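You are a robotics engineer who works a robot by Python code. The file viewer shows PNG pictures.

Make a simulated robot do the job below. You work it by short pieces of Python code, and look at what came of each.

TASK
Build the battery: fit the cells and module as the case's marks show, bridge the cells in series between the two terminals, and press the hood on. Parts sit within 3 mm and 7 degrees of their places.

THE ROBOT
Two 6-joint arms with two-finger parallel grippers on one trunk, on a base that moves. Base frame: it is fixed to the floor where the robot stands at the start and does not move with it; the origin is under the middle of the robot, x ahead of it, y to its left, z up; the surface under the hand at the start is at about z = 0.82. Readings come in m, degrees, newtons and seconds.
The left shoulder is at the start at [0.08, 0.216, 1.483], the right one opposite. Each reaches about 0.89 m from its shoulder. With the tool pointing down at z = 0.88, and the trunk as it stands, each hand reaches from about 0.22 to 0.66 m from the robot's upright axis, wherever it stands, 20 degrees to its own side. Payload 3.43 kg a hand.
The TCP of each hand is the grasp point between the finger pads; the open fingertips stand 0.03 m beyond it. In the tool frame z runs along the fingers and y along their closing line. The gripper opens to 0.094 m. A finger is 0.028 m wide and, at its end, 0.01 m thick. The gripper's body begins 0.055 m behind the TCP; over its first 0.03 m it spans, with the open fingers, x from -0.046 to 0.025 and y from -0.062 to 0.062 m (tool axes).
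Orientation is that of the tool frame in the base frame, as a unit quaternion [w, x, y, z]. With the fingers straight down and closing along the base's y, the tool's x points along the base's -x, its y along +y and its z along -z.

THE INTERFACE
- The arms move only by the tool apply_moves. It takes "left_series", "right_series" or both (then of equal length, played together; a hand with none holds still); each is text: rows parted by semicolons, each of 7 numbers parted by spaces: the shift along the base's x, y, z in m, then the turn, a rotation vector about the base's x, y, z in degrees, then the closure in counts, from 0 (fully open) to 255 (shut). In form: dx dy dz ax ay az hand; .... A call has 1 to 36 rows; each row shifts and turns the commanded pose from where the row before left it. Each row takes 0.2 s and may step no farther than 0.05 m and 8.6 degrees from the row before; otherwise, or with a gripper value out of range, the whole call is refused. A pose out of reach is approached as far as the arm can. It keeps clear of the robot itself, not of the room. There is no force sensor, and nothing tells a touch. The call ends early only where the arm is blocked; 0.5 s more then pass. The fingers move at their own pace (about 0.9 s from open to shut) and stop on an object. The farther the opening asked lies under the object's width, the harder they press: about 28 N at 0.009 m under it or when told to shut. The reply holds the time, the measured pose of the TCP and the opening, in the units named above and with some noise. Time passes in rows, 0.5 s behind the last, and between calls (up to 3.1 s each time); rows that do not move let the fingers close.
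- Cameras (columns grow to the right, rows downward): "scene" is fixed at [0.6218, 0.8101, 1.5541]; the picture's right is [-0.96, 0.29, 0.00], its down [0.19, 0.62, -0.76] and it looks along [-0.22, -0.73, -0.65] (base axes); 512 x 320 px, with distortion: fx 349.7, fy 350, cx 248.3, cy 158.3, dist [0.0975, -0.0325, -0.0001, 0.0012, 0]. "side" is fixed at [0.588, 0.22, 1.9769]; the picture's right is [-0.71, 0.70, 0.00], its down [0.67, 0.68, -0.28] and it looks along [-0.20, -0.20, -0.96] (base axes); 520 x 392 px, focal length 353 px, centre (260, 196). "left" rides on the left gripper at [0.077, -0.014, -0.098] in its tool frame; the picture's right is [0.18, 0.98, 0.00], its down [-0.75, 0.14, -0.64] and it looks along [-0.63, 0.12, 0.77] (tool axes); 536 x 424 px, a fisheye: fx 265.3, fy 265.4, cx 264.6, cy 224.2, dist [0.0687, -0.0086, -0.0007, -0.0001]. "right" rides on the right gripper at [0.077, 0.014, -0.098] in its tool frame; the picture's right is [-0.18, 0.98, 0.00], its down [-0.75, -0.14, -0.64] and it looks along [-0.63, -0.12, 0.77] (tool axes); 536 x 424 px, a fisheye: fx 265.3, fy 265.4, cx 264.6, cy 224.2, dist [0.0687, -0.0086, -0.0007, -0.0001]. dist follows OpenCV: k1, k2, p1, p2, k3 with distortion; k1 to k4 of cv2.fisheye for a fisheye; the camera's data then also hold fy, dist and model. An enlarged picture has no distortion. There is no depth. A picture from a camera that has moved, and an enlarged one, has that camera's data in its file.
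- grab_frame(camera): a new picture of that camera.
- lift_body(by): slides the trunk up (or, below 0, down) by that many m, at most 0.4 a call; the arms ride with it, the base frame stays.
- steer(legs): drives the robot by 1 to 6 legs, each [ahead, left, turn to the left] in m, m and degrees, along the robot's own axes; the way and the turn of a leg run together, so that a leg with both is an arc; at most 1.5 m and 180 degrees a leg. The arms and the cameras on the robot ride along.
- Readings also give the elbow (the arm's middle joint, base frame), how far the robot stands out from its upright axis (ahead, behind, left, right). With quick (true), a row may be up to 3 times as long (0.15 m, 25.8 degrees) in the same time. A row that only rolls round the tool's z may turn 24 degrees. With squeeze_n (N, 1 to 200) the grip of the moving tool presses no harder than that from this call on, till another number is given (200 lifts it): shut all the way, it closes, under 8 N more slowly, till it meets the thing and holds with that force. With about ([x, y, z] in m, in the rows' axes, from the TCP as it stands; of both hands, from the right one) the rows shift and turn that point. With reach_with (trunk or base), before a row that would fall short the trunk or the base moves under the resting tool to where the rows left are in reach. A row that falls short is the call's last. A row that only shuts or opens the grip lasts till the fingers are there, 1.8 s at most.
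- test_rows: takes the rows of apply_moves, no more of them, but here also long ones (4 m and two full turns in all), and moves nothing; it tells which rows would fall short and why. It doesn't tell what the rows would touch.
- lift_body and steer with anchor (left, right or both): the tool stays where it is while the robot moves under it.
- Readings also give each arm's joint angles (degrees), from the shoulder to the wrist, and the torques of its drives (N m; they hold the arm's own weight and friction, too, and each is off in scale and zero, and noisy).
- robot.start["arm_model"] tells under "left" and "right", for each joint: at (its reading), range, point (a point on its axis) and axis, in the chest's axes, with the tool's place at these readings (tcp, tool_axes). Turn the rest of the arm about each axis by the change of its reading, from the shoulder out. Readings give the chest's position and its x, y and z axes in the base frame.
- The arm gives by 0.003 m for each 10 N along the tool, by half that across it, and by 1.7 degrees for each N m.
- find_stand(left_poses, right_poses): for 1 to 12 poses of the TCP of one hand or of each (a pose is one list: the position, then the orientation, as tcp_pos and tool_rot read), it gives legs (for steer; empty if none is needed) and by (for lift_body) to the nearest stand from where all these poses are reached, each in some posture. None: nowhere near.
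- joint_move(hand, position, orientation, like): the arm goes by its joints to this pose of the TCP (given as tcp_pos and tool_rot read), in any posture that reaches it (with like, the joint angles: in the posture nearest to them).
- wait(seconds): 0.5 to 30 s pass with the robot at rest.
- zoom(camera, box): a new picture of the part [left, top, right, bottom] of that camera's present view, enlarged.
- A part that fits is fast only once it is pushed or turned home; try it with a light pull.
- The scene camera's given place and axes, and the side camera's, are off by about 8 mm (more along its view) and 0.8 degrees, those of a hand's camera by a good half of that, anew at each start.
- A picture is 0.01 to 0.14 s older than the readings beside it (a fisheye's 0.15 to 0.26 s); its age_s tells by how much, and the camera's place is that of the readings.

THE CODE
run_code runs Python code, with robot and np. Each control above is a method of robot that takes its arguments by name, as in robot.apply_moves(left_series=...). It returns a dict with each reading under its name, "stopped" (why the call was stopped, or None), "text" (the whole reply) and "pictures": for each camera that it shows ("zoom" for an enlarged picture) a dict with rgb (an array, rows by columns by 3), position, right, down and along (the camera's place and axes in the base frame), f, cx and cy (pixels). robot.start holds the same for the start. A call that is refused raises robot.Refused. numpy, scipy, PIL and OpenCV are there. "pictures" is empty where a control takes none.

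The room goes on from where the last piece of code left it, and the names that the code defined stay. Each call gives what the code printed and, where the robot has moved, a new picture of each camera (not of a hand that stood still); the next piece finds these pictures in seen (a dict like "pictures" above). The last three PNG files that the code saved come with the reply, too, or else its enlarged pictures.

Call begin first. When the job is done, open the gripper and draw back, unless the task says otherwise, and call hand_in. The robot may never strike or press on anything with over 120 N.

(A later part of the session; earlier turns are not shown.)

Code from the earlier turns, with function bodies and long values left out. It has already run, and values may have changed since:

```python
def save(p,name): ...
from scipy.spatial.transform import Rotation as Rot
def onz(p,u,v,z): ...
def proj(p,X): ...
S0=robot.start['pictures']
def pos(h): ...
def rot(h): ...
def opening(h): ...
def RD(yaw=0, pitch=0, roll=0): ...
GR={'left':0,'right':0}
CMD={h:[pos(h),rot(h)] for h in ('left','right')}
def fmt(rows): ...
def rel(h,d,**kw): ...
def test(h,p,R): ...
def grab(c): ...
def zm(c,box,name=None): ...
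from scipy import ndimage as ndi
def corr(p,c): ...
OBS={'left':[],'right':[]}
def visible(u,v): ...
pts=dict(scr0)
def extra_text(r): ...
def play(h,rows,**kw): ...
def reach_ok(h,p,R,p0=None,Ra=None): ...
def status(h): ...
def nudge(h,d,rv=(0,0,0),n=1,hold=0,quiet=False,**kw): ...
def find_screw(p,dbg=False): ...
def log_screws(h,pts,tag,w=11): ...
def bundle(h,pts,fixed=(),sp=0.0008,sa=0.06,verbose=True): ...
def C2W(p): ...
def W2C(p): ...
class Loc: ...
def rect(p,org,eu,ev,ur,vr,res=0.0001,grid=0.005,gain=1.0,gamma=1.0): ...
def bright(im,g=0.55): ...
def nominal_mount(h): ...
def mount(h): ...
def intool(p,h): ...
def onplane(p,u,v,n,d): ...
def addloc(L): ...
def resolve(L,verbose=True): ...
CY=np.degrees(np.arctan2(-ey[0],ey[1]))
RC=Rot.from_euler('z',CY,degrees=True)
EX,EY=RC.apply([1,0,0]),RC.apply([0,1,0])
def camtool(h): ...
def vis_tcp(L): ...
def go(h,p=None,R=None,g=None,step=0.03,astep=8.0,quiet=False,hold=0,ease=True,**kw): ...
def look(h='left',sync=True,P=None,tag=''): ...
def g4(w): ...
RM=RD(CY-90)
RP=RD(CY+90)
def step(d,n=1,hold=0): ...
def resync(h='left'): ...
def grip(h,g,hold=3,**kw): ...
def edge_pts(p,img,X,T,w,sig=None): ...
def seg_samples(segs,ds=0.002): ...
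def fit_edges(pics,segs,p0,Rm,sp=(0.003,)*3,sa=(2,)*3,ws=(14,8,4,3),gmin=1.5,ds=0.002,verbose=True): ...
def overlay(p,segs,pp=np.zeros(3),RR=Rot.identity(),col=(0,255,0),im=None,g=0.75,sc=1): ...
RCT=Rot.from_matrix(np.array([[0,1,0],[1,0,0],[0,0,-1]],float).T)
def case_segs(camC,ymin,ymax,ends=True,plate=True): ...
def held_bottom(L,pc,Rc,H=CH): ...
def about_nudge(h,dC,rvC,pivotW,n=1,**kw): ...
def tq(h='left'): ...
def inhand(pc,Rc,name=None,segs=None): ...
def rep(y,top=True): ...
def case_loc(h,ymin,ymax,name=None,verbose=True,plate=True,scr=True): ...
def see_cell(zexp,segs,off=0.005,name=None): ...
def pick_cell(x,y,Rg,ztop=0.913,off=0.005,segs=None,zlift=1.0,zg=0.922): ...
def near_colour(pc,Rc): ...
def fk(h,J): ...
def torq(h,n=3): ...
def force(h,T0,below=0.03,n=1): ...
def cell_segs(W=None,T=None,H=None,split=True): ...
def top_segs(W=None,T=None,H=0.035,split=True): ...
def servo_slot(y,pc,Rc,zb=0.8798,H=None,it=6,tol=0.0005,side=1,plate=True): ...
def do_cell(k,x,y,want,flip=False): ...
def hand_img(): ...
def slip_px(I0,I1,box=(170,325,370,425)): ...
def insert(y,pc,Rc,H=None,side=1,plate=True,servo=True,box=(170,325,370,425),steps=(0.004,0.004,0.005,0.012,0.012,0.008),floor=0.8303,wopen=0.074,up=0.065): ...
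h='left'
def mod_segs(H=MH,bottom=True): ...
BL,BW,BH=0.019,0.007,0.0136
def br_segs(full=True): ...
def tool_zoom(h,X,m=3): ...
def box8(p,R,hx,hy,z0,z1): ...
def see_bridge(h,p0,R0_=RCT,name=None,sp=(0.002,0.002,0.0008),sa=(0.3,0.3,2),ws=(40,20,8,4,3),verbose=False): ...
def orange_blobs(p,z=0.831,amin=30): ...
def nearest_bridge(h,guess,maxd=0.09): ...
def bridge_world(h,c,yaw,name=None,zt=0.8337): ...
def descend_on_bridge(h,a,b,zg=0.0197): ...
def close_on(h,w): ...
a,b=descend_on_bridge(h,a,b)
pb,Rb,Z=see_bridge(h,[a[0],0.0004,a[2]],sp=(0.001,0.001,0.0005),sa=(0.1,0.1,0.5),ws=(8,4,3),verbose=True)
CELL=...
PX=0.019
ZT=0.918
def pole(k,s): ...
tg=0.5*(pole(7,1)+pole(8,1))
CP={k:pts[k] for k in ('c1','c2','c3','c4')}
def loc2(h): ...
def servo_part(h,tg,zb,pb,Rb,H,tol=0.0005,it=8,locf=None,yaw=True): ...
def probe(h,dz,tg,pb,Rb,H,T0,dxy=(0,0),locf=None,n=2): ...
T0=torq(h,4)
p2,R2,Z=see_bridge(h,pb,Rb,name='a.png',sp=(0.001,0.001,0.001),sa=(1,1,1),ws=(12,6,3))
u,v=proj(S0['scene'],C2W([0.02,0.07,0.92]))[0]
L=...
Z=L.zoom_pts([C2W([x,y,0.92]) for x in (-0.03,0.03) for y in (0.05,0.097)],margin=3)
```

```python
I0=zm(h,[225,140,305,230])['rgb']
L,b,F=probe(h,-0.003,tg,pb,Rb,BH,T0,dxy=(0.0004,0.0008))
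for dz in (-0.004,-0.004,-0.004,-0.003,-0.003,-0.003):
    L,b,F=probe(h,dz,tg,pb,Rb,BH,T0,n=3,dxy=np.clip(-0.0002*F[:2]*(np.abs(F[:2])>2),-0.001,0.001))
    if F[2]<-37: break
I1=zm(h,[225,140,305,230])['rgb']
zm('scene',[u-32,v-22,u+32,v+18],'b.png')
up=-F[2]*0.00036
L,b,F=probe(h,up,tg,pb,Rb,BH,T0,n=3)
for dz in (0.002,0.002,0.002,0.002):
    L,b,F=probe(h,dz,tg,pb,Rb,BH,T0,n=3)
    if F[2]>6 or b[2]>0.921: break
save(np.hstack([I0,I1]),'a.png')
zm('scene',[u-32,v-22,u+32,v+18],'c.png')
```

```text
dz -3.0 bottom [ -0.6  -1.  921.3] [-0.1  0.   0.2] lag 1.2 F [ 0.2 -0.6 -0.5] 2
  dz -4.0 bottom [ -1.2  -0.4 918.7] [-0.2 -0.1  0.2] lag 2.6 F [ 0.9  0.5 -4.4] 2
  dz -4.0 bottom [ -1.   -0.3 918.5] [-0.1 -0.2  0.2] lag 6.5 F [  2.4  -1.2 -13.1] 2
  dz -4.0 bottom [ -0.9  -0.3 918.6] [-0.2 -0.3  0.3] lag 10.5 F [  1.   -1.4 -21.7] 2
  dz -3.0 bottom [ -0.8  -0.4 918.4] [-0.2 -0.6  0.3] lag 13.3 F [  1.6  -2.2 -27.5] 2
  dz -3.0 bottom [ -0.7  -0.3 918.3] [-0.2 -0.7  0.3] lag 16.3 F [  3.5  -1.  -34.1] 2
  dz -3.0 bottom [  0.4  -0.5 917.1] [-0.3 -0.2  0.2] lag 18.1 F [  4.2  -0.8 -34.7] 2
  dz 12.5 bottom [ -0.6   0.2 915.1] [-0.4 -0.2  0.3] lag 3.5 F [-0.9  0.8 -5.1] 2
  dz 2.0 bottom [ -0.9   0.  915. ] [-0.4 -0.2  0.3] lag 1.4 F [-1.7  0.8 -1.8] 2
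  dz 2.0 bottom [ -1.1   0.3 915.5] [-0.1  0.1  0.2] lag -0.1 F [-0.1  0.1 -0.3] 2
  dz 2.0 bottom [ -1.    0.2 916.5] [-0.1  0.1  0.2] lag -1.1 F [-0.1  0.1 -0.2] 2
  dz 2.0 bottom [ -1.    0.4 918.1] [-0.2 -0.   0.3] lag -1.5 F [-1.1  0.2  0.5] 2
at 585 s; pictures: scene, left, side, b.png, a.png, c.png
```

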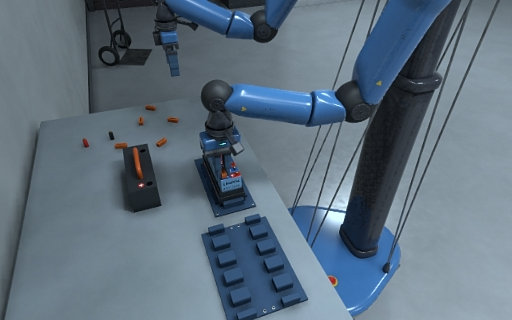

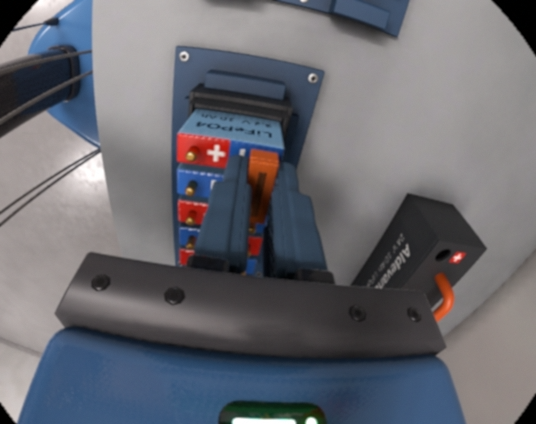

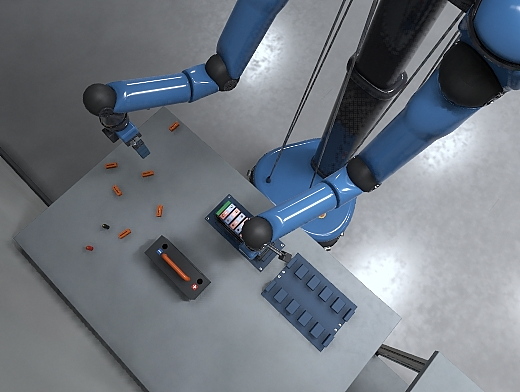

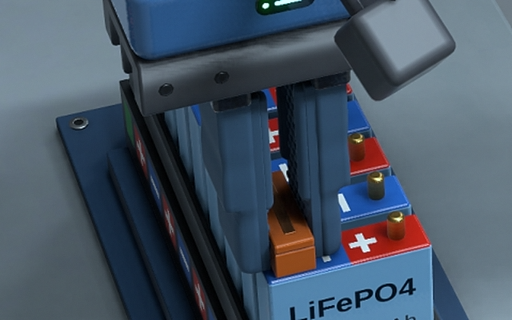

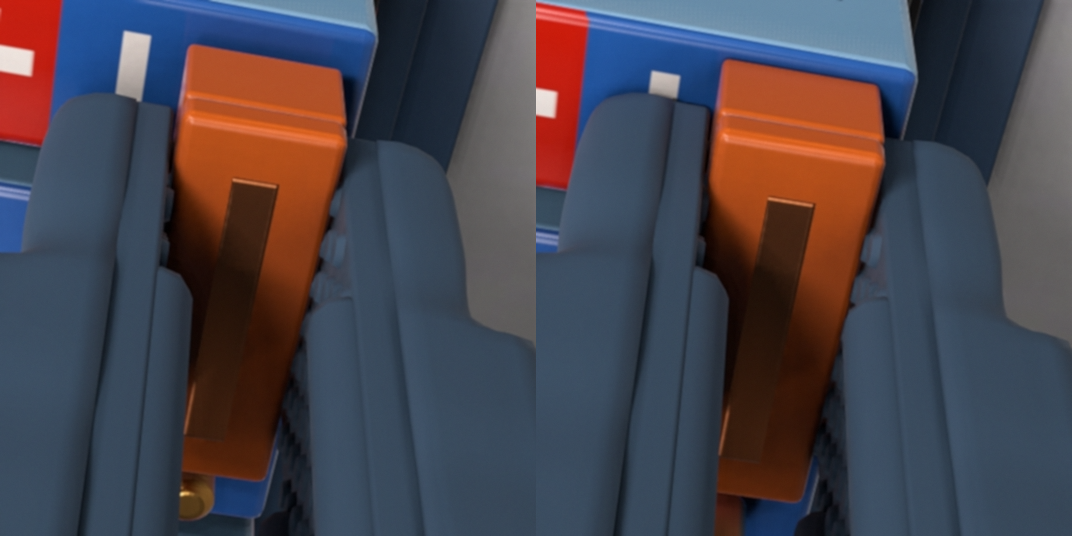

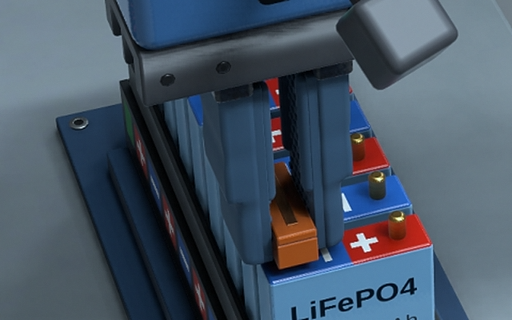

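```python
for i in range(4):
    L,b,F=probe(h,-0.0015,tg,pb,Rb,BH,T0,n=2,dxy=(0.0003,0) if i<2 else (0,0))
    if F[2]<-1.5 or b[2]<0.9158: break
GR[h]=g4(0.024); play(h,[[0]*6+[GR[h]]]*3)
L=loc2(h); CMD[h]=[L.p,L.R]
rel(h,[0,0,0.04],step=0.01,quiet=True,g=g4(0.024))
go(h,C2W([0.02,0.12,0.99]),RM,g=g4(0.05),hold=1,quiet=True)
L=look(); Z=L.zoom_pts([C2W([x,y,z]) for x in (-0.03,0.03) for y in (0.05,0.097) for z in (0.915,0.935)],margin=3)
pw,Rw=fit_edges(Z,br_segs(),C2W([tg[0],tg[1],0.9316]),RC,sp=(0.002,0.002,0.002),sa=(1,1,1),ws=(12,6,3),ds=0.001)
print(W2C(pw)*1000,(RC.inv()*Rw).as_rotvec(degrees=True)); save(overlay(Z,br_segs(),pw,Rw),'a.png')
zm('scene',[u-32,v-22,u+32,v+18],'b.png')
```

```text
dz -1.5 bottom [ -1.2   0.6 918.8] [-0.2 -0.   0.2] lag 0.7 F [ 0.4 -0.1 -0.9] 2
  dz -1.5 bottom [ -0.9   0.3 918.1] [-0.1  0.   0.2] lag 1.6 F [ 0.4 -0.  -0.5] 2
  dz -1.5 bottom [ -0.1   0.1 917.2] [-0.1  0.1  0.2] lag 2.2 F [ 0.1 -0.1 -0.5] 2
  dz -1.5 bottom [ -0.6   0.3 915.6] [-0.1 -0.   0.3] lag 2.1 F [-0.3 -0.2 -1. ] 2
 vis ['c2', 'c3', 'r1', 'r2'] case mm [ 19.3 121.  989. ] vs cmd [-0.7  1.  -1. ] deg [-0.09 -0.05 -0.19]
  seg res px [-0.5, -0.1, 0.8, -0.0, -0.1, -0.1, 0.7, 0.0]
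[ 18.3832  75.52   935.2274] [1.9711 0.426  0.0474]
at 593 s; pictures: scene, left, side, a.png, b.png
```

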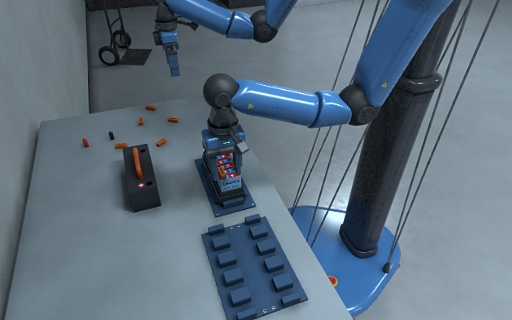

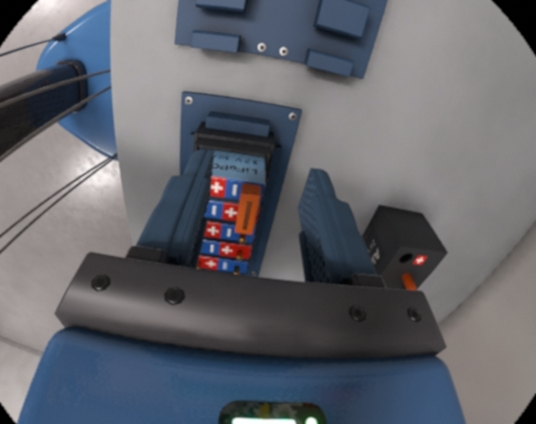

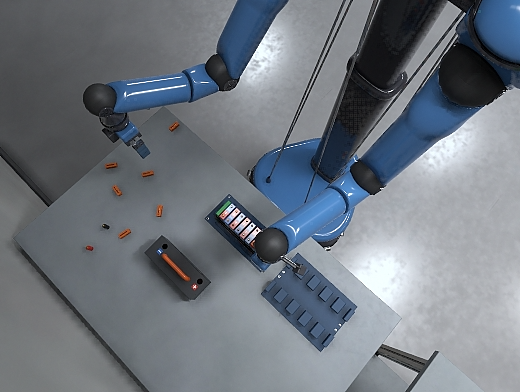

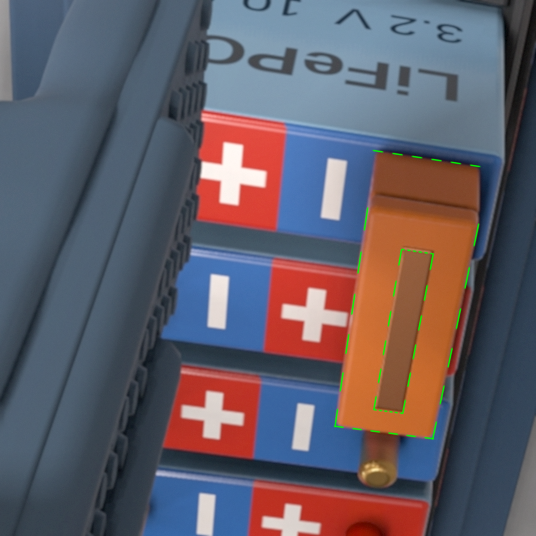

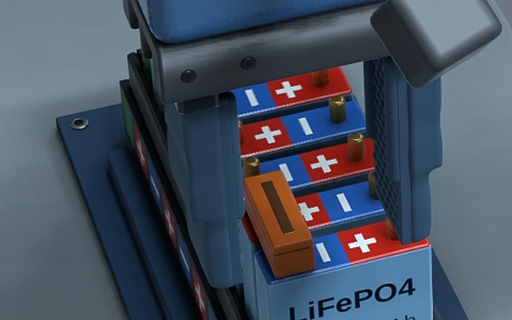

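```python
def strip_segs():
    return br_segs()[:4]
go(h,C2W([0.06,0.085,1.0]),RD(CY),g=0,hold=1,quiet=True)
La=look(); Za=La.zoom_pts([C2W([x,y,z]) for x in (0.005,0.03) for y in (0.05,0.097) for z in (0.915,0.935)],margin=3)
go(h,C2W([-0.03,0.075,0.99]),RD(CY),hold=1,quiet=True)
Lb=look(); Zb=Lb.zoom_pts([C2W([x,y,z]) for x in (0.005,0.03) for y in (0.05,0.097) for z in (0.915,0.935)],margin=3)
pw,Rw=fit_edges([Za,Zb],[strip_segs(),strip_segs()],C2W([tg[0],tg[1],0.9316]),RC,sp=(0.002,0.002,0.002),sa=(2,2,2),ws=(14,6,3),ds=0.001)
print(W2C(pw)*1000,(RC.inv()*Rw).as_rotvec(degrees=True)); save(np.hstack([overlay(Z_,br_segs(),pw,Rw) for Z_ in (Za,Zb)]),'a.png')
```

```text
vis ['c3', 'c4', 'r1', 'r2', 'r3', 'r4'] case mm [ 59.8  84.2 999.7] vs cmd [-0.2 -0.8 -0.3] deg [ 0.14 -0.17 -0.22]
 vis ['c1', 'c2', 'c3', 'r1', 'r2', 'r3', 'r4'] case mm [-28.   74.9 990. ] vs cmd [ 2.  -0.1  0. ] deg [-0.05  0.02  0.08]
  seg res px [0.0, -0.0, -0.0, -0.2]
  seg res px [-0.1, 0.1, 0.4, -0.2]
[ 18.6855  73.2627 932.3398] [ 0.0927  6.2203 -0.1554]
at 599 s; pictures: scene, left, side, a.png
```

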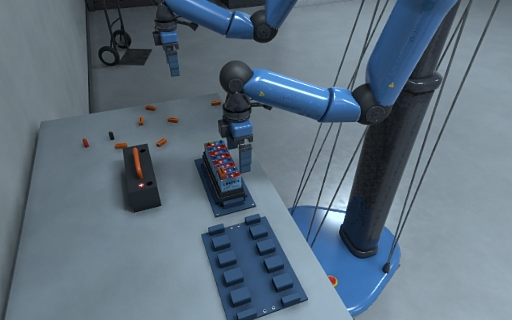

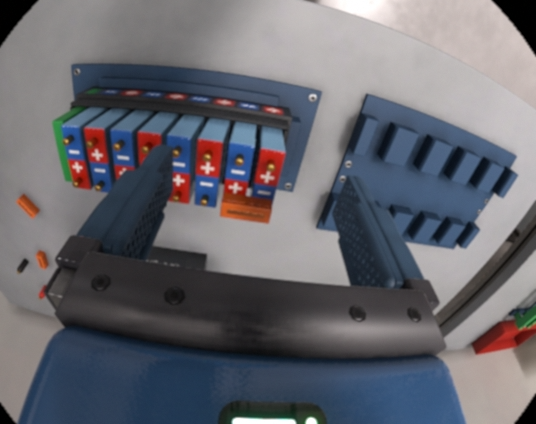

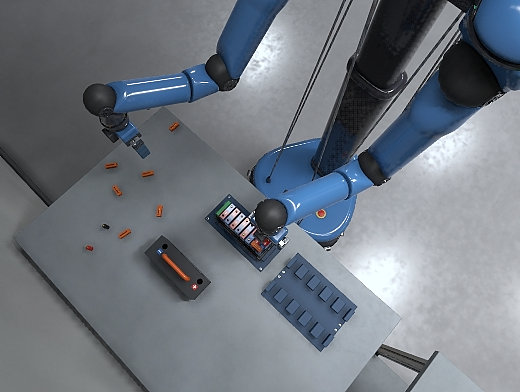

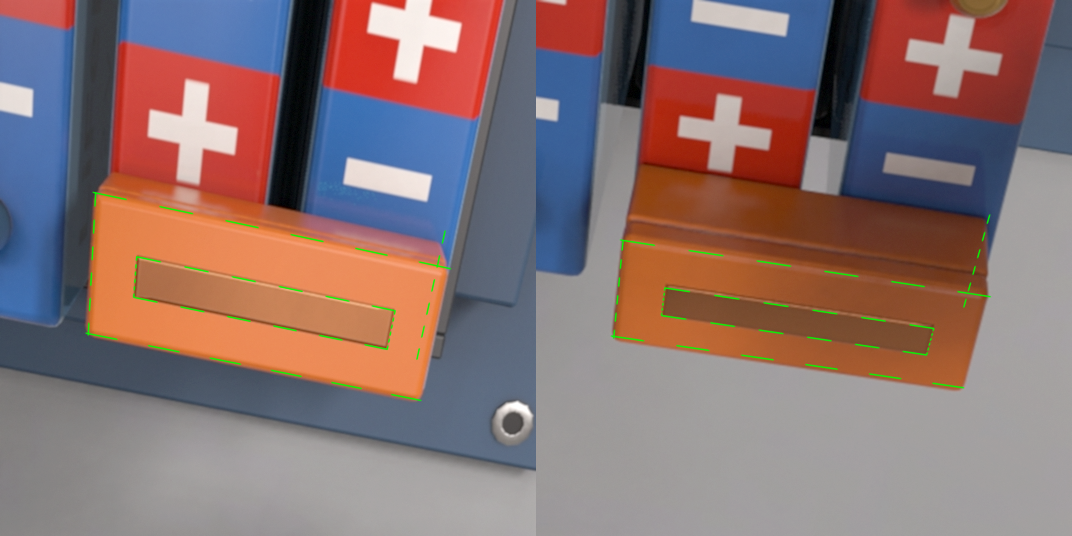

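```python
go('left',[0.47,0.40,1.01],RD(0),quiet=True)
h='right'; CMD[h]=[pos(h),rot(h)]
CMD[h][0]=np.array([0.5474,-0.3511,1.0547]); CMD[h][1]=RD(0)
def log_screws(h,pts,tag,w=11,maxerr=0.007):
    P=corr(grab(h),h); got=[]; miss=[]
    for n,X in pts.items():
        u,v=proj(P,X)[0]
        if not visible(u,v) or u<w or v<w or u>536-w: continue
        z=zm(h,[u-w,v-w,u+w,v+w]); c=find_screw(z)
        if c is not None and np.linalg.norm(onz(corr(z,h),*c,X[2])-X)<maxerr:
            OBS[h].append((tag,n,{a:b for a,b in z.items() if a!='rgb'},c)); got.append(n)
        else: miss.append(n)
    print(tag,got,'miss',miss); return P
go(h,[0.55,-0.2,1.02],RD(0),quiet=True)
poses=[([0.50,-0.10,1.01],RD(0)),([0.50,0.15,1.01],RD(0)),([0.54,0.10,1.01],RD(0,-15)),([0.50,0.15,1.01],RD(0,-8,15))]
for i,(p,R) in enumerate(poses):
    go(h,p,R,hold=2,quiet=True); log_screws(h,pts,i,w=15,maxerr=0.009)
tags,V,rr=bundle(h,pts,fixed=tuple(pts))
poses=[([0.50,0.12,1.01],RD(-45)),([0.49,0.12,1.0],RD(-90)),([0.48,0.09,0.99],RD(-90,-10)),([0.48,-0.06,1.0],RD(-90)),([0.48,-0.10,1.0],RD(-45)),([0.48,-0.10,1.0],RD(0,0,-12)),([0.48,-0.08,1.0],RD(45)),([0.48,-0.05,0.99],RD(90)),([0.48,0.13,1.0],RD(90)),([0.50,0.0,1.0],RD(90,-12))]
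for i,(p,R) in enumerate(poses):
    try: go(h,p,R,hold=2,quiet=True)
    except RuntimeError as e: print(i,e); continue
    log_screws(h,pts,10+i,w=13)
tags,V,rr=bundle(h,pts,fixed=tuple(pts)); print(np.round(V[:,:3]*1000,1)); status(h)
zf1=zm(h,[150,155,230,235]); zf2=zm(h,[335,135,415,215]); save(bright(np.hstack([zf1['rgb'],zf2['rgb']]),0.7),'c.png')
```

```text
0 ['c1', 'c4'] miss ['c3', 'r1', 'r2']
1 ['c1', 'c2', 'c3', 'r1', 'r2', 'r4'] miss ['c4']
2 ['c3'] miss ['c4']
3 ['c2', 'c3', 'r1', 'r2', 'r3', 'r4'] miss ['c4']
cal mm [-4.6391  1.8082  0.8888] +- [0.5246 1.0508 0.6963] deg [ 0.2567 -0.0925  0.3615] +- [0.2166 0.071  0.0523]
ray rms 0.2669060540698617 view pos rms mm [0.7087 0.2417 0.1497] ang [0.0167 0.0199 0.0229]
10 ['c1', 'c2', 'c3', 'r1', 'r2'] miss ['c4']
11 ['c2', 'c3', 'r1'] miss []
12 ['c2', 'c4'] miss ['c1']
13 ['c1', 'c4'] miss []
14 ['c1', 'c4'] miss []
15 ['c1', 'c4'] miss []
16 ['c1', 'c2', 'c4'] miss ['c3', 'r1', 'r2']
17 ['c1', 'c4'] miss []
18 ['c2', 'c3', 'r1', 'r2'] miss []
19 ['c2', 'c3'] miss ['r1', 'r2']
cal mm [-4.0878  2.137   1.6955] +- [0.3518 0.566  0.3106] deg [ 0.3601 -0.1061  0.2954] +- [0.1067 0.0498 0.0378]
ray rms 0.3024980208762299 view pos rms mm [0.4828 0.5018 0.4384] ang [0.0181 0.0138 0.0312]
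[[ 1.  -0.2  0.4]
 [-0.7 -0.8  0.3]
 [-0.6 -0.2 -0.2]
 [-0.5 -0.1  0.6]
 [ 0.  -0.4  0.1]
 [ 0.7  0.4 -0.2]
 [ 0.2 -0.3 -0.9]
 [-0.4 -1.   0.3]
 [-0.1  0.5 -0.4]
 [ 0.4  0.3 -0.3]
 [-0.4  0.3  0.6]
 [ 0.3  0.8 -0. ]
 [ 0.  -0.6  0.1]
 [-0.  -0.1 -0.7]]
right t=637.5 pos [0.4998 0.0015 1.0004] ypr [ 89.9 -11.9  -0.1] open 0.0939 err [-0.2  1.5  0.4] J [-22.6, 16.6, 0.0, 90.2, 11.2, -101.8, -64.7] T [-0.25, 13.91, -0.41, 7.1, 0.04, -0.04, 0.12]
at 638 s; pictures: scene, right, left, side, c.png
```

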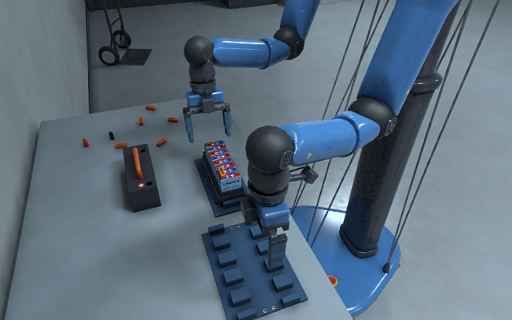

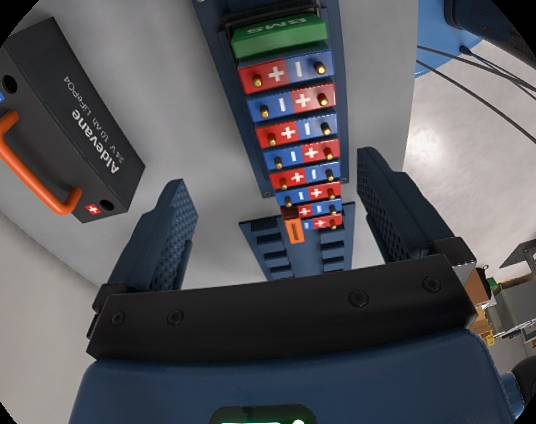

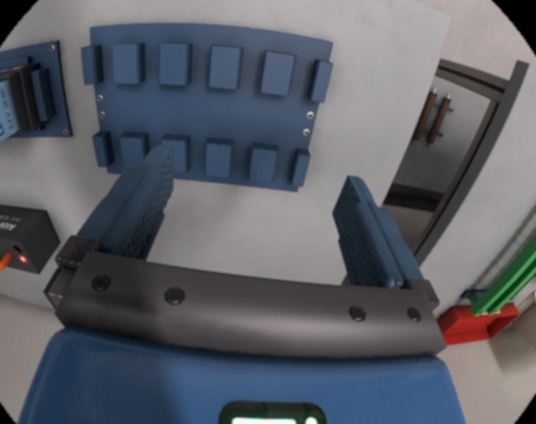

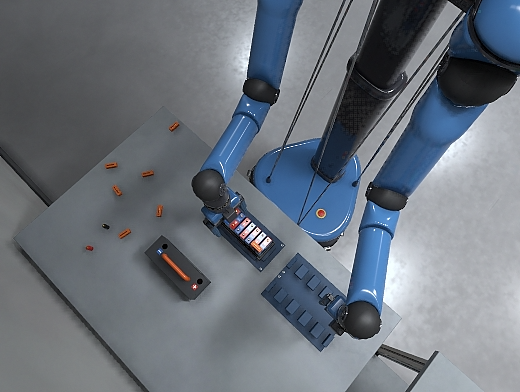

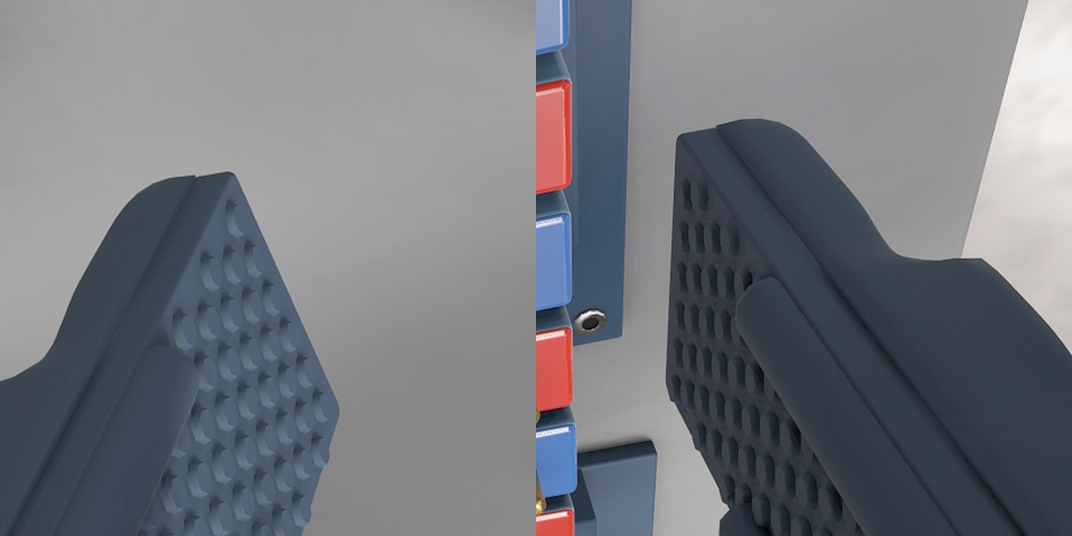

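```python
for z,uv,sg in [(zf1,(233,172),-1),(zf1,(340,412),-1),(zf2,(142,135),1),(zf2,(131,392),1)]:
    t=intool(z,'right'); print(onplane(t,*uv,[0,0,1],0.03)*1000)
go('left',[0.52,0.38,1.03],RD(0,-20),quiet=True)
go('left',[0.56,0.38,1.27],RD(0,-55))
go(h,[0.50,-0.15,1.01],RD(0),quiet=True)
go(h,[0.60,-0.30,1.03],RD(0),hold=2)
P1=corr(grab(h),h)
for o in orange_blobs(P1): print(o)
go(h,[0.45,-0.40,1.02],RD(0),hold=2)
P2=corr(grab(h),h)
for o in orange_blobs(P2): print(o)
save(P1,'a.png')
```

```text
[ 12.6624 -49.3399  30.    ]
[-15.1838 -49.3937  30.    ]
[12.6873 47.7878 30.    ]
[-15.879   47.8313  30.    ]
left t=642.1 pos [0.5597 0.3794 1.2698] ypr [ -0.1 -54.8   0.2] open 0.0939 err [-0.3 -0.6 -0.2] J [27.6, 17.2, 0.0, 128.4, 22.2, -94.0, -15.2] T [-0.03, 9.54, -0.03, 7.84, 0.45, 1.22, 0.08]
right t=648.4 pos [ 0.6014 -0.301   1.0314] ypr [-0.1  0.1 -0.1] open 0.0939 err [ 1.4 -1.   1.4] J [9.3, 29.5, 0.0, 76.4, -0.2, -105.9, -9.3] T [-0.03, 17.26, -0.07, 7.02, -0.1, -0.24, 0.02]
{'c': array([ 0.5769, -0.3475]), 'yaw': np.float64(59.93948009785851), 'size': array([0.0148, 0.0402]), 'uv': (np.float64(222.51234567901236), np.float64(94.05761316872427))}
{'c': array([ 0.6334, -0.2166]), 'yaw': np.float64(-49.71125015087679), 'size': array([0.0144, 0.0389]), 'uv': (np.float64(345.0078947368421), np.float64(122.2921052631579))}
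{'c': array([ 0.6474, -0.4592]), 'yaw': np.float64(55.06327539730944), 'size': array([0.0149, 0.0445]), 'uv': (np.float64(155.66978193146417), np.float64(168.82242990654206))}
{'c': array([ 0.69  , -0.3728]), 'yaw': np.float64(-3.7423432580887095), 'size': array([0.0194, 0.0387]), 'uv': (np.float64(226.9), np.float64(183.99736842105264))}
{'c': array([0.7954, 0.0861]), 'yaw': np.float64(-7.055295067957701), 'size': array([0.0322, 0.1532]), 'uv': (np.float64(506.5580985915493), np.float64(201.42605633802816))}
{'c': array([ 0.7621, -0.237 ]), 'yaw': np.float64(83.39432958402307), 'size': array([0.0149, 0.0452]), 'uv': (np.float64(333.34615384615387), np.float64(211.68076923076924))}
{'c': array([ 0.886 , -0.2754]), 'yaw': np.float64(75.8402549560762), 'size': array([0.0134, 0.0304]), 'uv': (np.float64(312.85714285714283), np.float64(271.22857142857146))}
right t=651.1 pos [ 0.448  -0.4019  1.0217] ypr [-0.1  0.1 -0.1] open 0.0939 err [-2.  -1.9  1.7] J [26.8, 11.1, 0.0, 102.3, -0.2, -113.4, -26.8] T [-0.43, 12.33, -0.16, 6.81, -0.1, -0.12, 0.04]
{'c': array([ 0.3926, -0.4229]), 'yaw': np.float64(-89.54397231623668), 'size': array([0.0151, 0.0382]), 'uv': (np.float64(237.75491949910554), np.float64(61.0912343470483))}
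{'c': array([ 0.5746, -0.3471]), 'yaw': np.float64(62.52907722167353), 'size': array([0.0164, 0.0419]), 'uv': (np.float64(327.0701219512195), np.float64(196.0060975609756))}
{'c': array([ 0.6446, -0.4592]), 'yaw': np.float64(60.050900202359685), 'size': array([0.0166, 0.0476]), 'uv': (np.float64(255.02371541501975), np.float64(245.53359683794466))}
{'c': array([ 0.6858, -0.3732]), 'yaw': np.float64(-10.542781126773974), 'size': array([0.0267, 0.0378]), 'uv': (np.float64(313.53479853479854), np.float64(256.3369963369963))}
{'c': array([0.8758, 0.1364]), 'yaw': np.float64(-18.050898357406794), 'size': array([0.0429, 0.158 ]), 'uv': (np.float64(517.3673469387755), np.float64(273.80408163265304))}
at 651 s; pictures: scene, right, left, side, a.png
```

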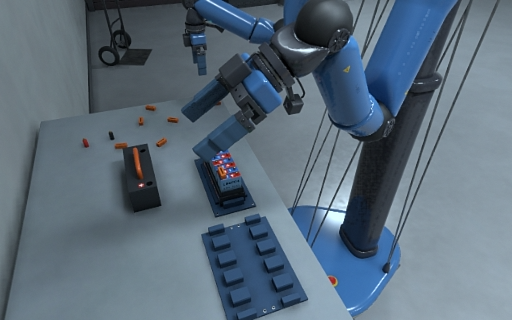

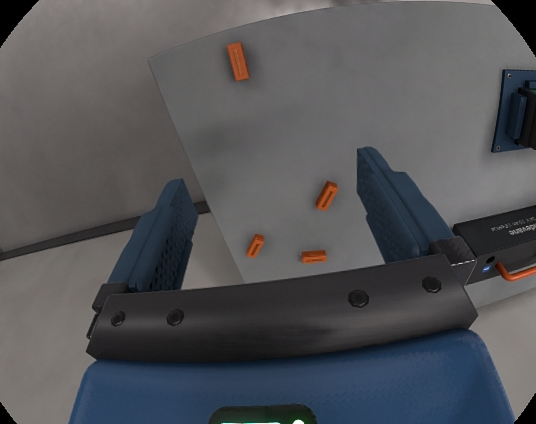

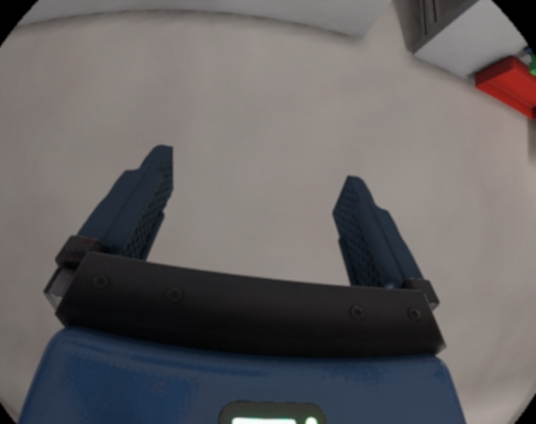

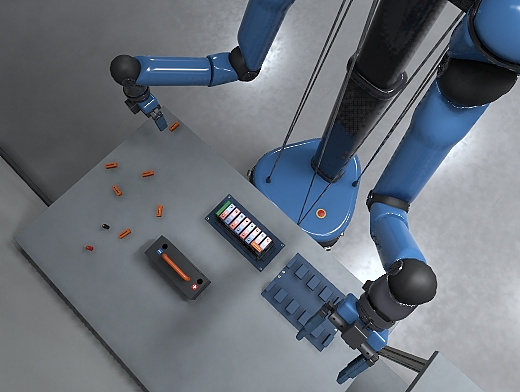

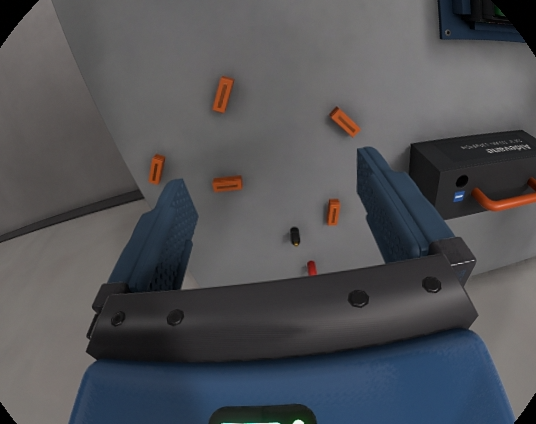

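```python
go('left',[0.32,0.62,1.27],RD(58,-55),quiet=True)
GC={'left':np.array([0,0.0004,0]),'right':np.array([-0.0007,-0.0008,0])}
def descend_on_bridge(h,a,b,zg=0.0195):
    for zt in (0.030,zg):
        e=a-GC[h]-np.array([0,0,zt]); yawe=(RCT.inv()*b).as_rotvec(degrees=True)[2]
        d=CMD[h][1].apply(e); n=max(1,int(np.ceil(np.linalg.norm(d)/0.007)))
        nudge(h,d,[0,0,yawe if abs(yawe)>0.5 else 0],n=n,hold=1,quiet=True)
        a,b,Z=see_bridge(h,GC[h]+[0,0,zt],name='a.png',sp=(0.002,0.002,0.002)); print(' bridge in tool',np.round(a*1000,1),np.round((RCT.inv()*b).as_rotvec(degrees=True),1),'tcp z',pos(h)[2])
        assert np.linalg.norm(a-GC[h]-[0,0,zt])<0.005
    if a[2]>zg+0.002 and pos(h)[2]>0.8545:
        nudge(h,[0,0,zg+0.001-a[2]],hold=1,quiet=True)
        a,b,Z=see_bridge(h,GC[h]+[0,0,zg],name='a.png',sp=(0.002,0.002,0.002)); print(' bridge in tool',np.round(a*1000,1),'tcp z',pos(h)[2])
    return a,b
def pick_bridge(h,c,tyaw,zh=0.95,zup=0.99):
    """c: xy guess, tyaw: tool yaw"""
    go(h,[c[0],c[1],zh],RD(tyaw),g=g4(0.040),quiet=True,hold=1)
    for zz in (0.89,None):
        o=nearest_bridge(h,c); assert o is not None,'bridge not seen'
        ty=tyaw+((o['yaw']-90-tyaw+90)%180-90)
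        w,yw,a,b=bridge_world(h,o['c'],o['yaw'],'a.png')
        ty=tyaw+((yw-90-tyaw+90)%180-90); print(' bridge at',w,round(ty,1),'moved %.1f mm'%(1000*np.linalg.norm(w[:2]-c)))
        if zz is None and np.linalg.norm(w[:2]-c)<0.005: break
        c=w[:2]; tyaw=ty
        go(h,[c[0],c[1],CMD[h][0][2]],RD(ty),quiet=True)
        go(h,[c[0],c[1],0.89],RD(ty),step=0.015,hold=1,quiet=True)
        if zz is None: w,yw,a,b=bridge_world(h,c,yw,'a.png')
    a,b=descend_on_bridge(h,a,b)
    close_on(h,0.014); assert 0.0115<opening(h)<0.0155
    rel(h,[0,0,0.02],step=0.008,quiet=True,hold=1)
    pb,Rb,Z=see_bridge(h,[a[0],GC[h][1],a[2]],name='b.png',sp=(0.001,0.001,0.0005),sa=(0.1,0.1,0.5),ws=(12,6,3)); print(' in hand',np.round(pb*1000,1),np.round((RCT.inv()*Rb).as_rotvec(degrees=True),1))
    rel(h,[0,0,zup-CMD[h][0][2]],quiet=True)
    return pb,Rb
def marks(L,ks):
    """white marks of cells ks as extra sightings"""
    X=[C2W([x,CELL[k][1]+dy,ZT]) for k in ks for x in (-0.014,0.014) for dy in (-0.008,0.008)]
    uv=proj(L.P,X)
    if uv[:,1].max()<10: return []
    Z=L.zoom_pts(X,margin=3); out=[]; res=0.0001
    for k in ks:
        for s in (-1,1):
            plus=((k%2==0)==(s<0)); c=np.array([CELL[k][0]+s*0.00695,CELL[k][1],ZT])
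            im=rect(Z,C2W(c),EX,EY,(-0.0075,0.0075),(-0.0075,0.0075),res=res,grid=0).astype(int)
            mn=im.min(2); hi=np.percentile(mn,97); lo=np.percentile(mn,40)
            if hi-lo<35: continue
            lab,n=ndi.label(mn>(hi+lo)/2); best=None
            for i in range(1,n+1):
                v,u=np.nonzero(lab==i); A=len(u)*0.01
                if abs(A/(44.4 if plus else 25.7)-1)<0.16 and abs(np.ptp(v)-96)<7 and abs(np.ptp(u)-(95 if plus else 26))<6: best=(u.mean(),v.mean())
            if best is None: continue
            q=C2W(c+[best[0]*res-0.0075,best[1]*res-0.0075,0]); d=L.M.T@(q-L.C)
            out.append(('m%d%s'%(k,'n' if s<0 else 'f'),C2W(c),d/np.linalg.norm(d)))
    return out
def loc3(h):
    L=Loc(h,CP,verbose=False,maxerr=0.005)
    t=W2C(L.C); tc=W2C(vis_tcp(L)[0]); sg=np.sign(t[1]-tc[1])
    ks=[k for k in CELL if 0.005<sg*(CELL[k][1]-tc[1])<0.085]
    if ks:
        L.obs=L.obs+marks(L,ks); L.solve(corr(L.raw,h),False)
    L.p,L.R=vis_tcp(L); return L
def place_bridge(h,k,s,pb,Rb,Rg):
    tg=0.5*(pole(k,s)+pole(k+1,s))
    go(h,C2W([tg[0],tg[1],0.99]),Rg,quiet=True)
    go(h,C2W([tg[0],tg[1],0.969]),Rg,step=0.008,hold=1,quiet=True)
    p2,R2,Z=see_bridge(h,pb,Rb,sp=(0.001,0.001,0.0003),sa=(0.1,0.1,0.5),ws=(12,6,3)); print(' shift in hand',np.round((p2-pb)*1000,1)); assert np.linalg.norm(p2-pb)<0.0015
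    L=servo_part(h,tg,0.9297,pb,Rb,BH,tol=0.0007,locf=loc3); assert L is not None and len(L.obs)>=2
    print('  using',[o[0] for o in L.obs])
    T0=torq(h,4); dxy=np.zeros(2)
    for i in range(12):
        L,b,F=probe(h,-0.002,tg,pb,Rb,BH,T0,dxy=dxy,locf=loc3)
        e=tg-b[:2]; dxy=np.where(np.abs(e)>0.0006,e*0.5,0)
        if F[2]<-8: break
    assert abs(b[2]-0.9184)<0.0015,'not down'
    nudge(h,[0,0,-F[2]*0.00035-0.0005],quiet=True)
    GR[h]=g4(0.024); play(h,[[0]*6+[GR[h]]]*3)
    L=loc3(h); CMD[h]=[L.p,L.R]
    rel(h,[0,0,0.042],step=0.01,quiet=True,hold=1)
    L=loc3(h); Z=L.zoom_pts([C2W([x,tg[1]+y,z]) for x in (-0.03,0.03) for y in (-0.03,0.03) for z in (0.915,0.935)],margin=3)
    save(overlay(Z,br_segs(),C2W([tg[0],tg[1],0.932]),RC*Rot.from_euler('z',180 if Rg is RP else 0,degrees=True)),'c.png')
h='right'
pb,Rb=pick_bridge(h,np.array([0.3926,-0.4229]),0.5,zup=1.0)
```

```text
bridge at [ 0.3936 -0.4227  0.836 ] 0.5 moved 1.0 mm
 bridge at [ 0.3939 -0.4226  0.8357] 0.3 moved 0.4 mm
 bridge in tool [-2.5 -0.4 29.9] [ 1.7  0.  -0.2] tcp z 0.866
 bridge in tool [-0.9 -0.8 21.7] [ 1.6  0.  -0.2] tcp z 0.8555
 bridge in tool [-1.1 -1.4 19.1] tcp z 0.8544
 opening 0.0136
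 in hand [-0.5 -0.7 19. ] [ 0.  -0.  -0.1]
at 668 s; pictures: scene, right, left, side, a.png, b.png
```

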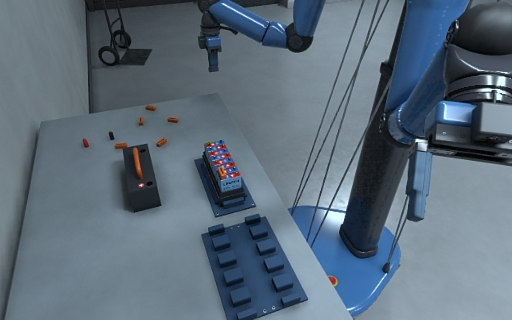

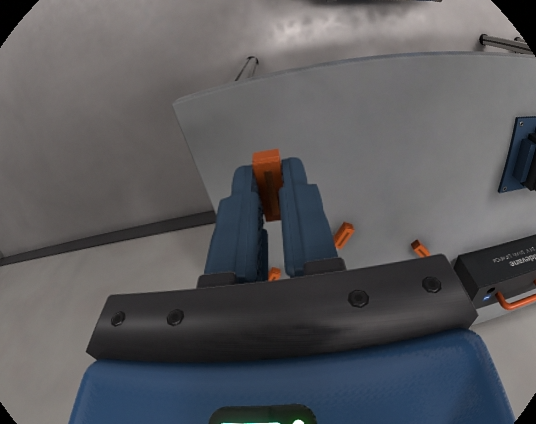

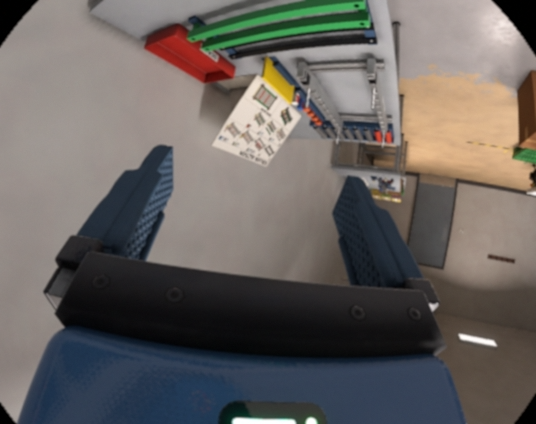

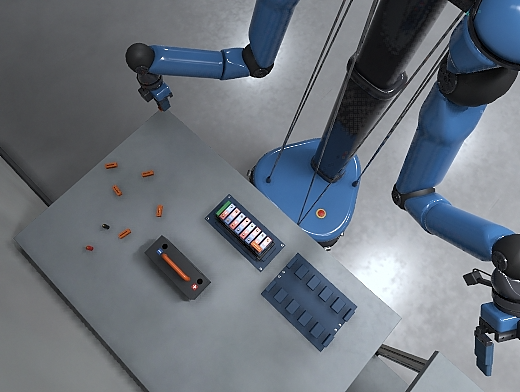

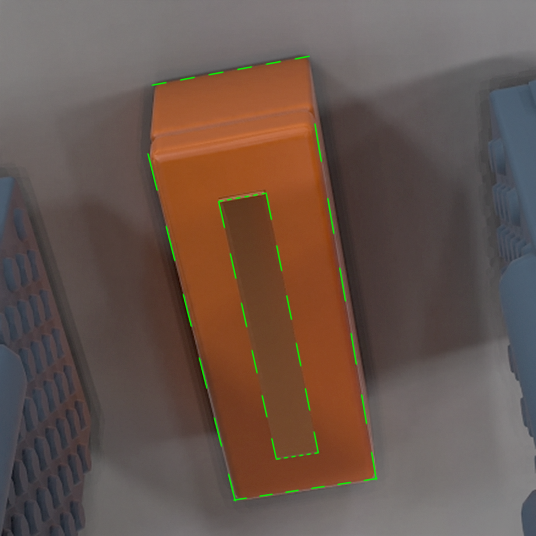

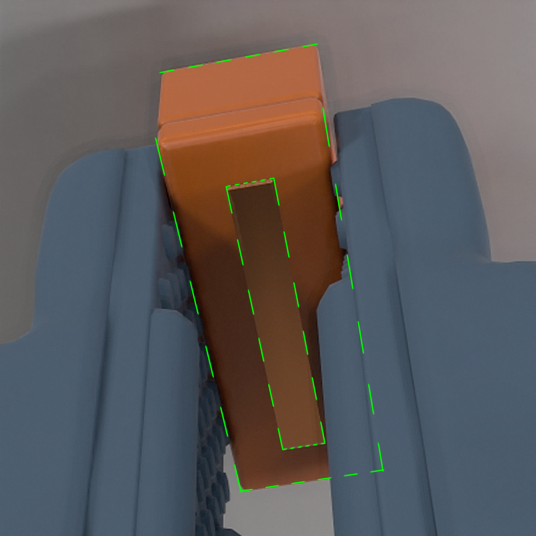

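```python
def place_bridge(h,k,s,pb,Rb,Rg):
    tg=0.5*(pole(k,s)+pole(k+1,s))
    go(h,C2W([tg[0],tg[1],0.99]),Rg,quiet=True)
    go(h,C2W([tg[0],tg[1],0.970]),Rg,step=0.008,hold=1,quiet=True)
    p2,R2,Z=see_bridge(h,pb,Rb,sp=(0.001,0.001,0.0003),sa=(0.1,0.1,0.5),ws=(12,6,3)); print(' shift in hand',np.round((p2-pb)*1000,1)); assert np.linalg.norm(p2-pb)<0.0015
    L=servo_part(h,tg,0.9305,pb,Rb,BH,tol=0.0007,locf=loc3); assert L is not None and len(L.obs)>=2
    print('  using',[o[0] for o in L.obs])
    T0=torq(h,4); dxy=np.zeros(2); globals().update(T0=T0,tg=tg)
    for i in range(12):
        L,b,F=probe(h,-0.002,tg,pb,Rb,BH,T0,dxy=dxy,locf=loc3)
        e=tg-b[:2]; dxy=np.where(np.abs(e)>0.0006,e*0.5,0) if b[2]>0.926 else np.clip(-0.0002*F[:2]*(np.abs(F[:2])>1.5),-0.001,0.001)
        if F[2]<-8: break
    assert -0.0015<b[2]-0.9184<0.0022,'not down'
    nudge(h,[0,0,-F[2]*0.00035-0.0005],quiet=True)
    GR[h]=g4(0.024); play(h,[[0]*6+[GR[h]]]*3)
    L=loc3(h); CMD[h]=[L.p,L.R]
    rel(h,[0,0,0.042],step=0.01,quiet=True,hold=1)
    L=loc3(h); Z=L.zoom_pts([C2W([x,tg[1]+y,z]) for x in (-0.03,0.03) for y in (-0.03,0.03) for z in (0.915,0.935)],margin=3)
    save(overlay(Z,br_segs(),C2W([tg[0],tg[1],0.932]),RC*Rot.from_euler('z',180 if Rg is RP else 0,degrees=True)),'c.png')
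go(h,[0.47,-0.15,1.0],RP,quiet=True)
place_bridge(h,5,1,pb,Rb,RP)
```

```text
shift in hand [-0.1 -0.   0.3]
  bottom err mm [-1.4  0.2  5.9] tilt [-0.15  0.06 -0.33] 9
  bottom err mm [0.2 0.1 2.2] tilt [-0.17  0.17  0.15] 7
  bottom err mm [1. 0. 1.] tilt [-0.22  0.19  0.21] 7
  bottom err mm [ 0.2 -0.4 -1.1] tilt [-0.17  0.04  0.22] 6
  using ['m2n', 'm2f', 'm3n', 'm3f', 'm4f', 'm5n']
  dz -2.0 bottom [ -0.7   0.  928.9] [-0.2  0.1  0.2] lag 1.5 F [-0.  -0.  -0.5] 7
  dz -2.0 bottom [ -1.2  -0.2 926.5] [-0.2  0.2  0.3] lag 1.1 F [ 0.2 -0.1 -0. ] 7
  dz -2.0 bottom [ -0.5  -0.6 924.7] [-0.2  0.2  0.3] lag 1.3 F [-0.  -0.   0.5] 7
  dz -2.0 bottom [ -0.3  -0.5 922.4] [-0.2  0.2  0.3] lag 0.9 F [ 0.3  0.  -0.2] 7
  dz -2.0 bottom [ -0.   -0.4 920.8] [-0.2  0.2  0.2] lag 1.4 F [ 0.1 -0.  -0.1] 7
  dz -2.0 bottom [  0.2  -0.3 918.7] [-0.2 -0.   0.2] lag 1.3 F [-0.7  0.5 -2. ] 7
  dz -2.0 bottom [ -0.3   0.3 918.2] [-0.2 -0.2  0.2] lag 2.8 F [ 0.1  0.8 -8.1] 7
at 690 s; pictures: scene, right, side, c.png
```

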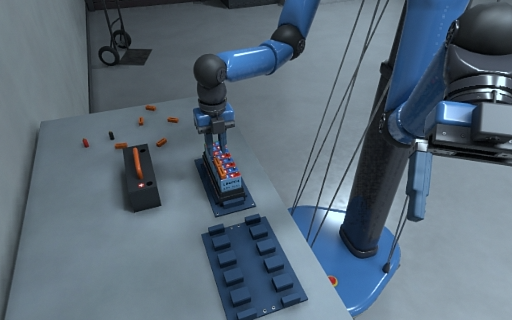

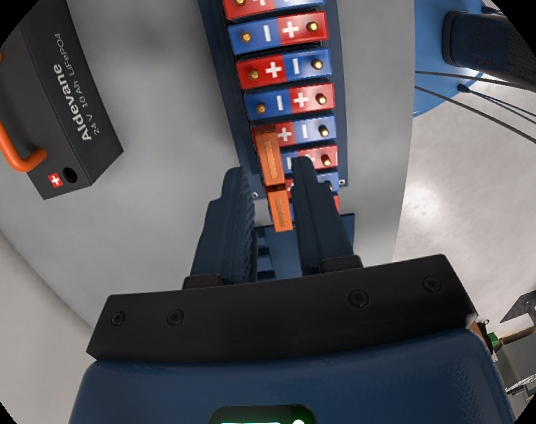

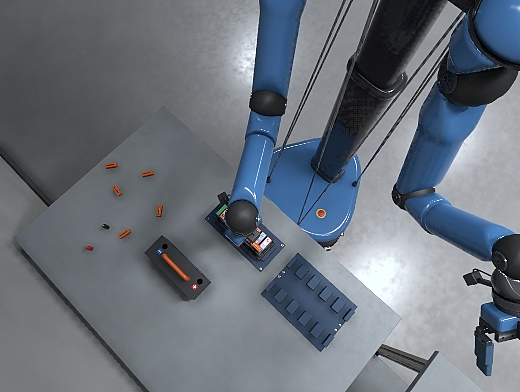

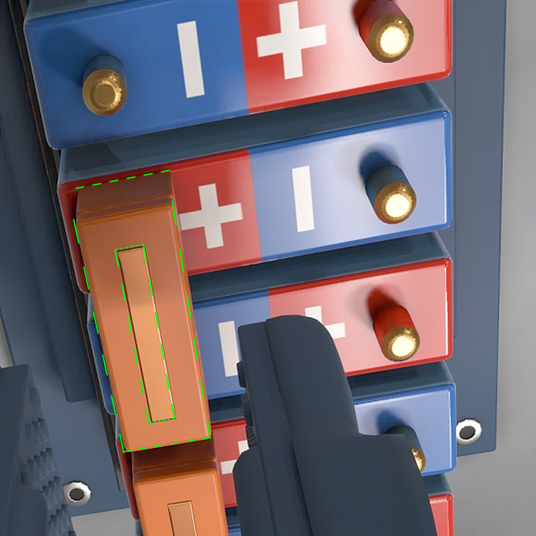

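```python
go(h,[0.50,-0.15,1.0],RD(30),quiet=True)
go(h,[0.576,-0.3473,1.0],RD(-29),quiet=True)
test(h,[0.576,-0.3473,0.85],RD(-29))
pb,Rb=pick_bridge(h,np.array([0.576,-0.3473]),-29,zup=1.0)
go(h,[0.50,-0.15,1.0],RP,quiet=True)
place_bridge(h,3,1,pb,Rb,RP)
```

```text
every row is in reach
 bridge at [ 0.5782 -0.3477  0.8358] -29.8 moved 2.3 mm
 bridge at [ 0.577  -0.3472  0.835 ] -29.8 moved 1.4 mm
 bridge in tool [-0.2  0.4 30.5] [ 1.1 -0.1 -0.1] tcp z 0.868
 bridge in tool [-1.2 -0.8 18.2] [ 1.2  0.  -0. ] tcp z 0.8558
 opening 0.0137
 in hand [-1.6 -0.7 18.9] [ 0.  -0.  -0.3]
 shift in hand [-0.  -0.   0.1]
  bottom err mm [1.8 2.7 6.7] tilt [-0.   -0.2  -0.56] 5
  bottom err mm [0.4 0.8 3.1] tilt [-0.02 -0.27 -0.09] 5
  bottom err mm [ 0.2  0.9 -0. ] tilt [ 0.04 -0.18 -0.03] 5
  bottom err mm [ 0.1  0.1 -1.5] tilt [-0.08 -0.13 -0.02] 4
  using ['m1n', 'm1f', 'm2n', 'm2f']
  dz -2.0 bottom [  0.   -0.7 928.2] [-0.1 -0.1 -0. ] lag 1.2 F [ 0.   0.2 -0.2] 5
  dz -2.0 bottom [  0.2  -0.6 926.2] [-0.  -0.2 -0. ] lag 1.1 F [-0.1  0.1  0.3] 5
  dz -2.0 bottom [  0.3  -0.6 923.7] [-0.  -0.2 -0. ] lag 0.7 F [ 0.  -0.2  0.1] 5
  dz -2.0 bottom [ -0.7  -1.1 921.7] [-0.  -0.2 -0.1] lag 0.7 F [ 0.  -0.4  0.2] 4
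  dz -2.0 bottom [ -0.2  -1.8 921.3] [-0.1 -0.1 -0.1] lag 2.3 F [-0.1 -0.5 -0.2] 5
  dz -2.0 bottom [ -0.5  -1.5 919.3] [-0.1 -0.2 -0. ] lag 2.3 F [ 0.8 -0.3 -2.9] 5
  dz -2.0 bottom [ -0.6  -1.  918.7] [-0.1 -0.3 -0. ] lag 3.7 F [ 1.3  0.9 -6.8] 5
  dz -2.0 bottom [ -0.5  -1.1 918.8] [-0.1 -0.3 -0. ] lag 5.8 F [  1.6   0.6 -10.1] 5
at 731 s; pictures: scene, right, side, a.png, b.png, c.png
```

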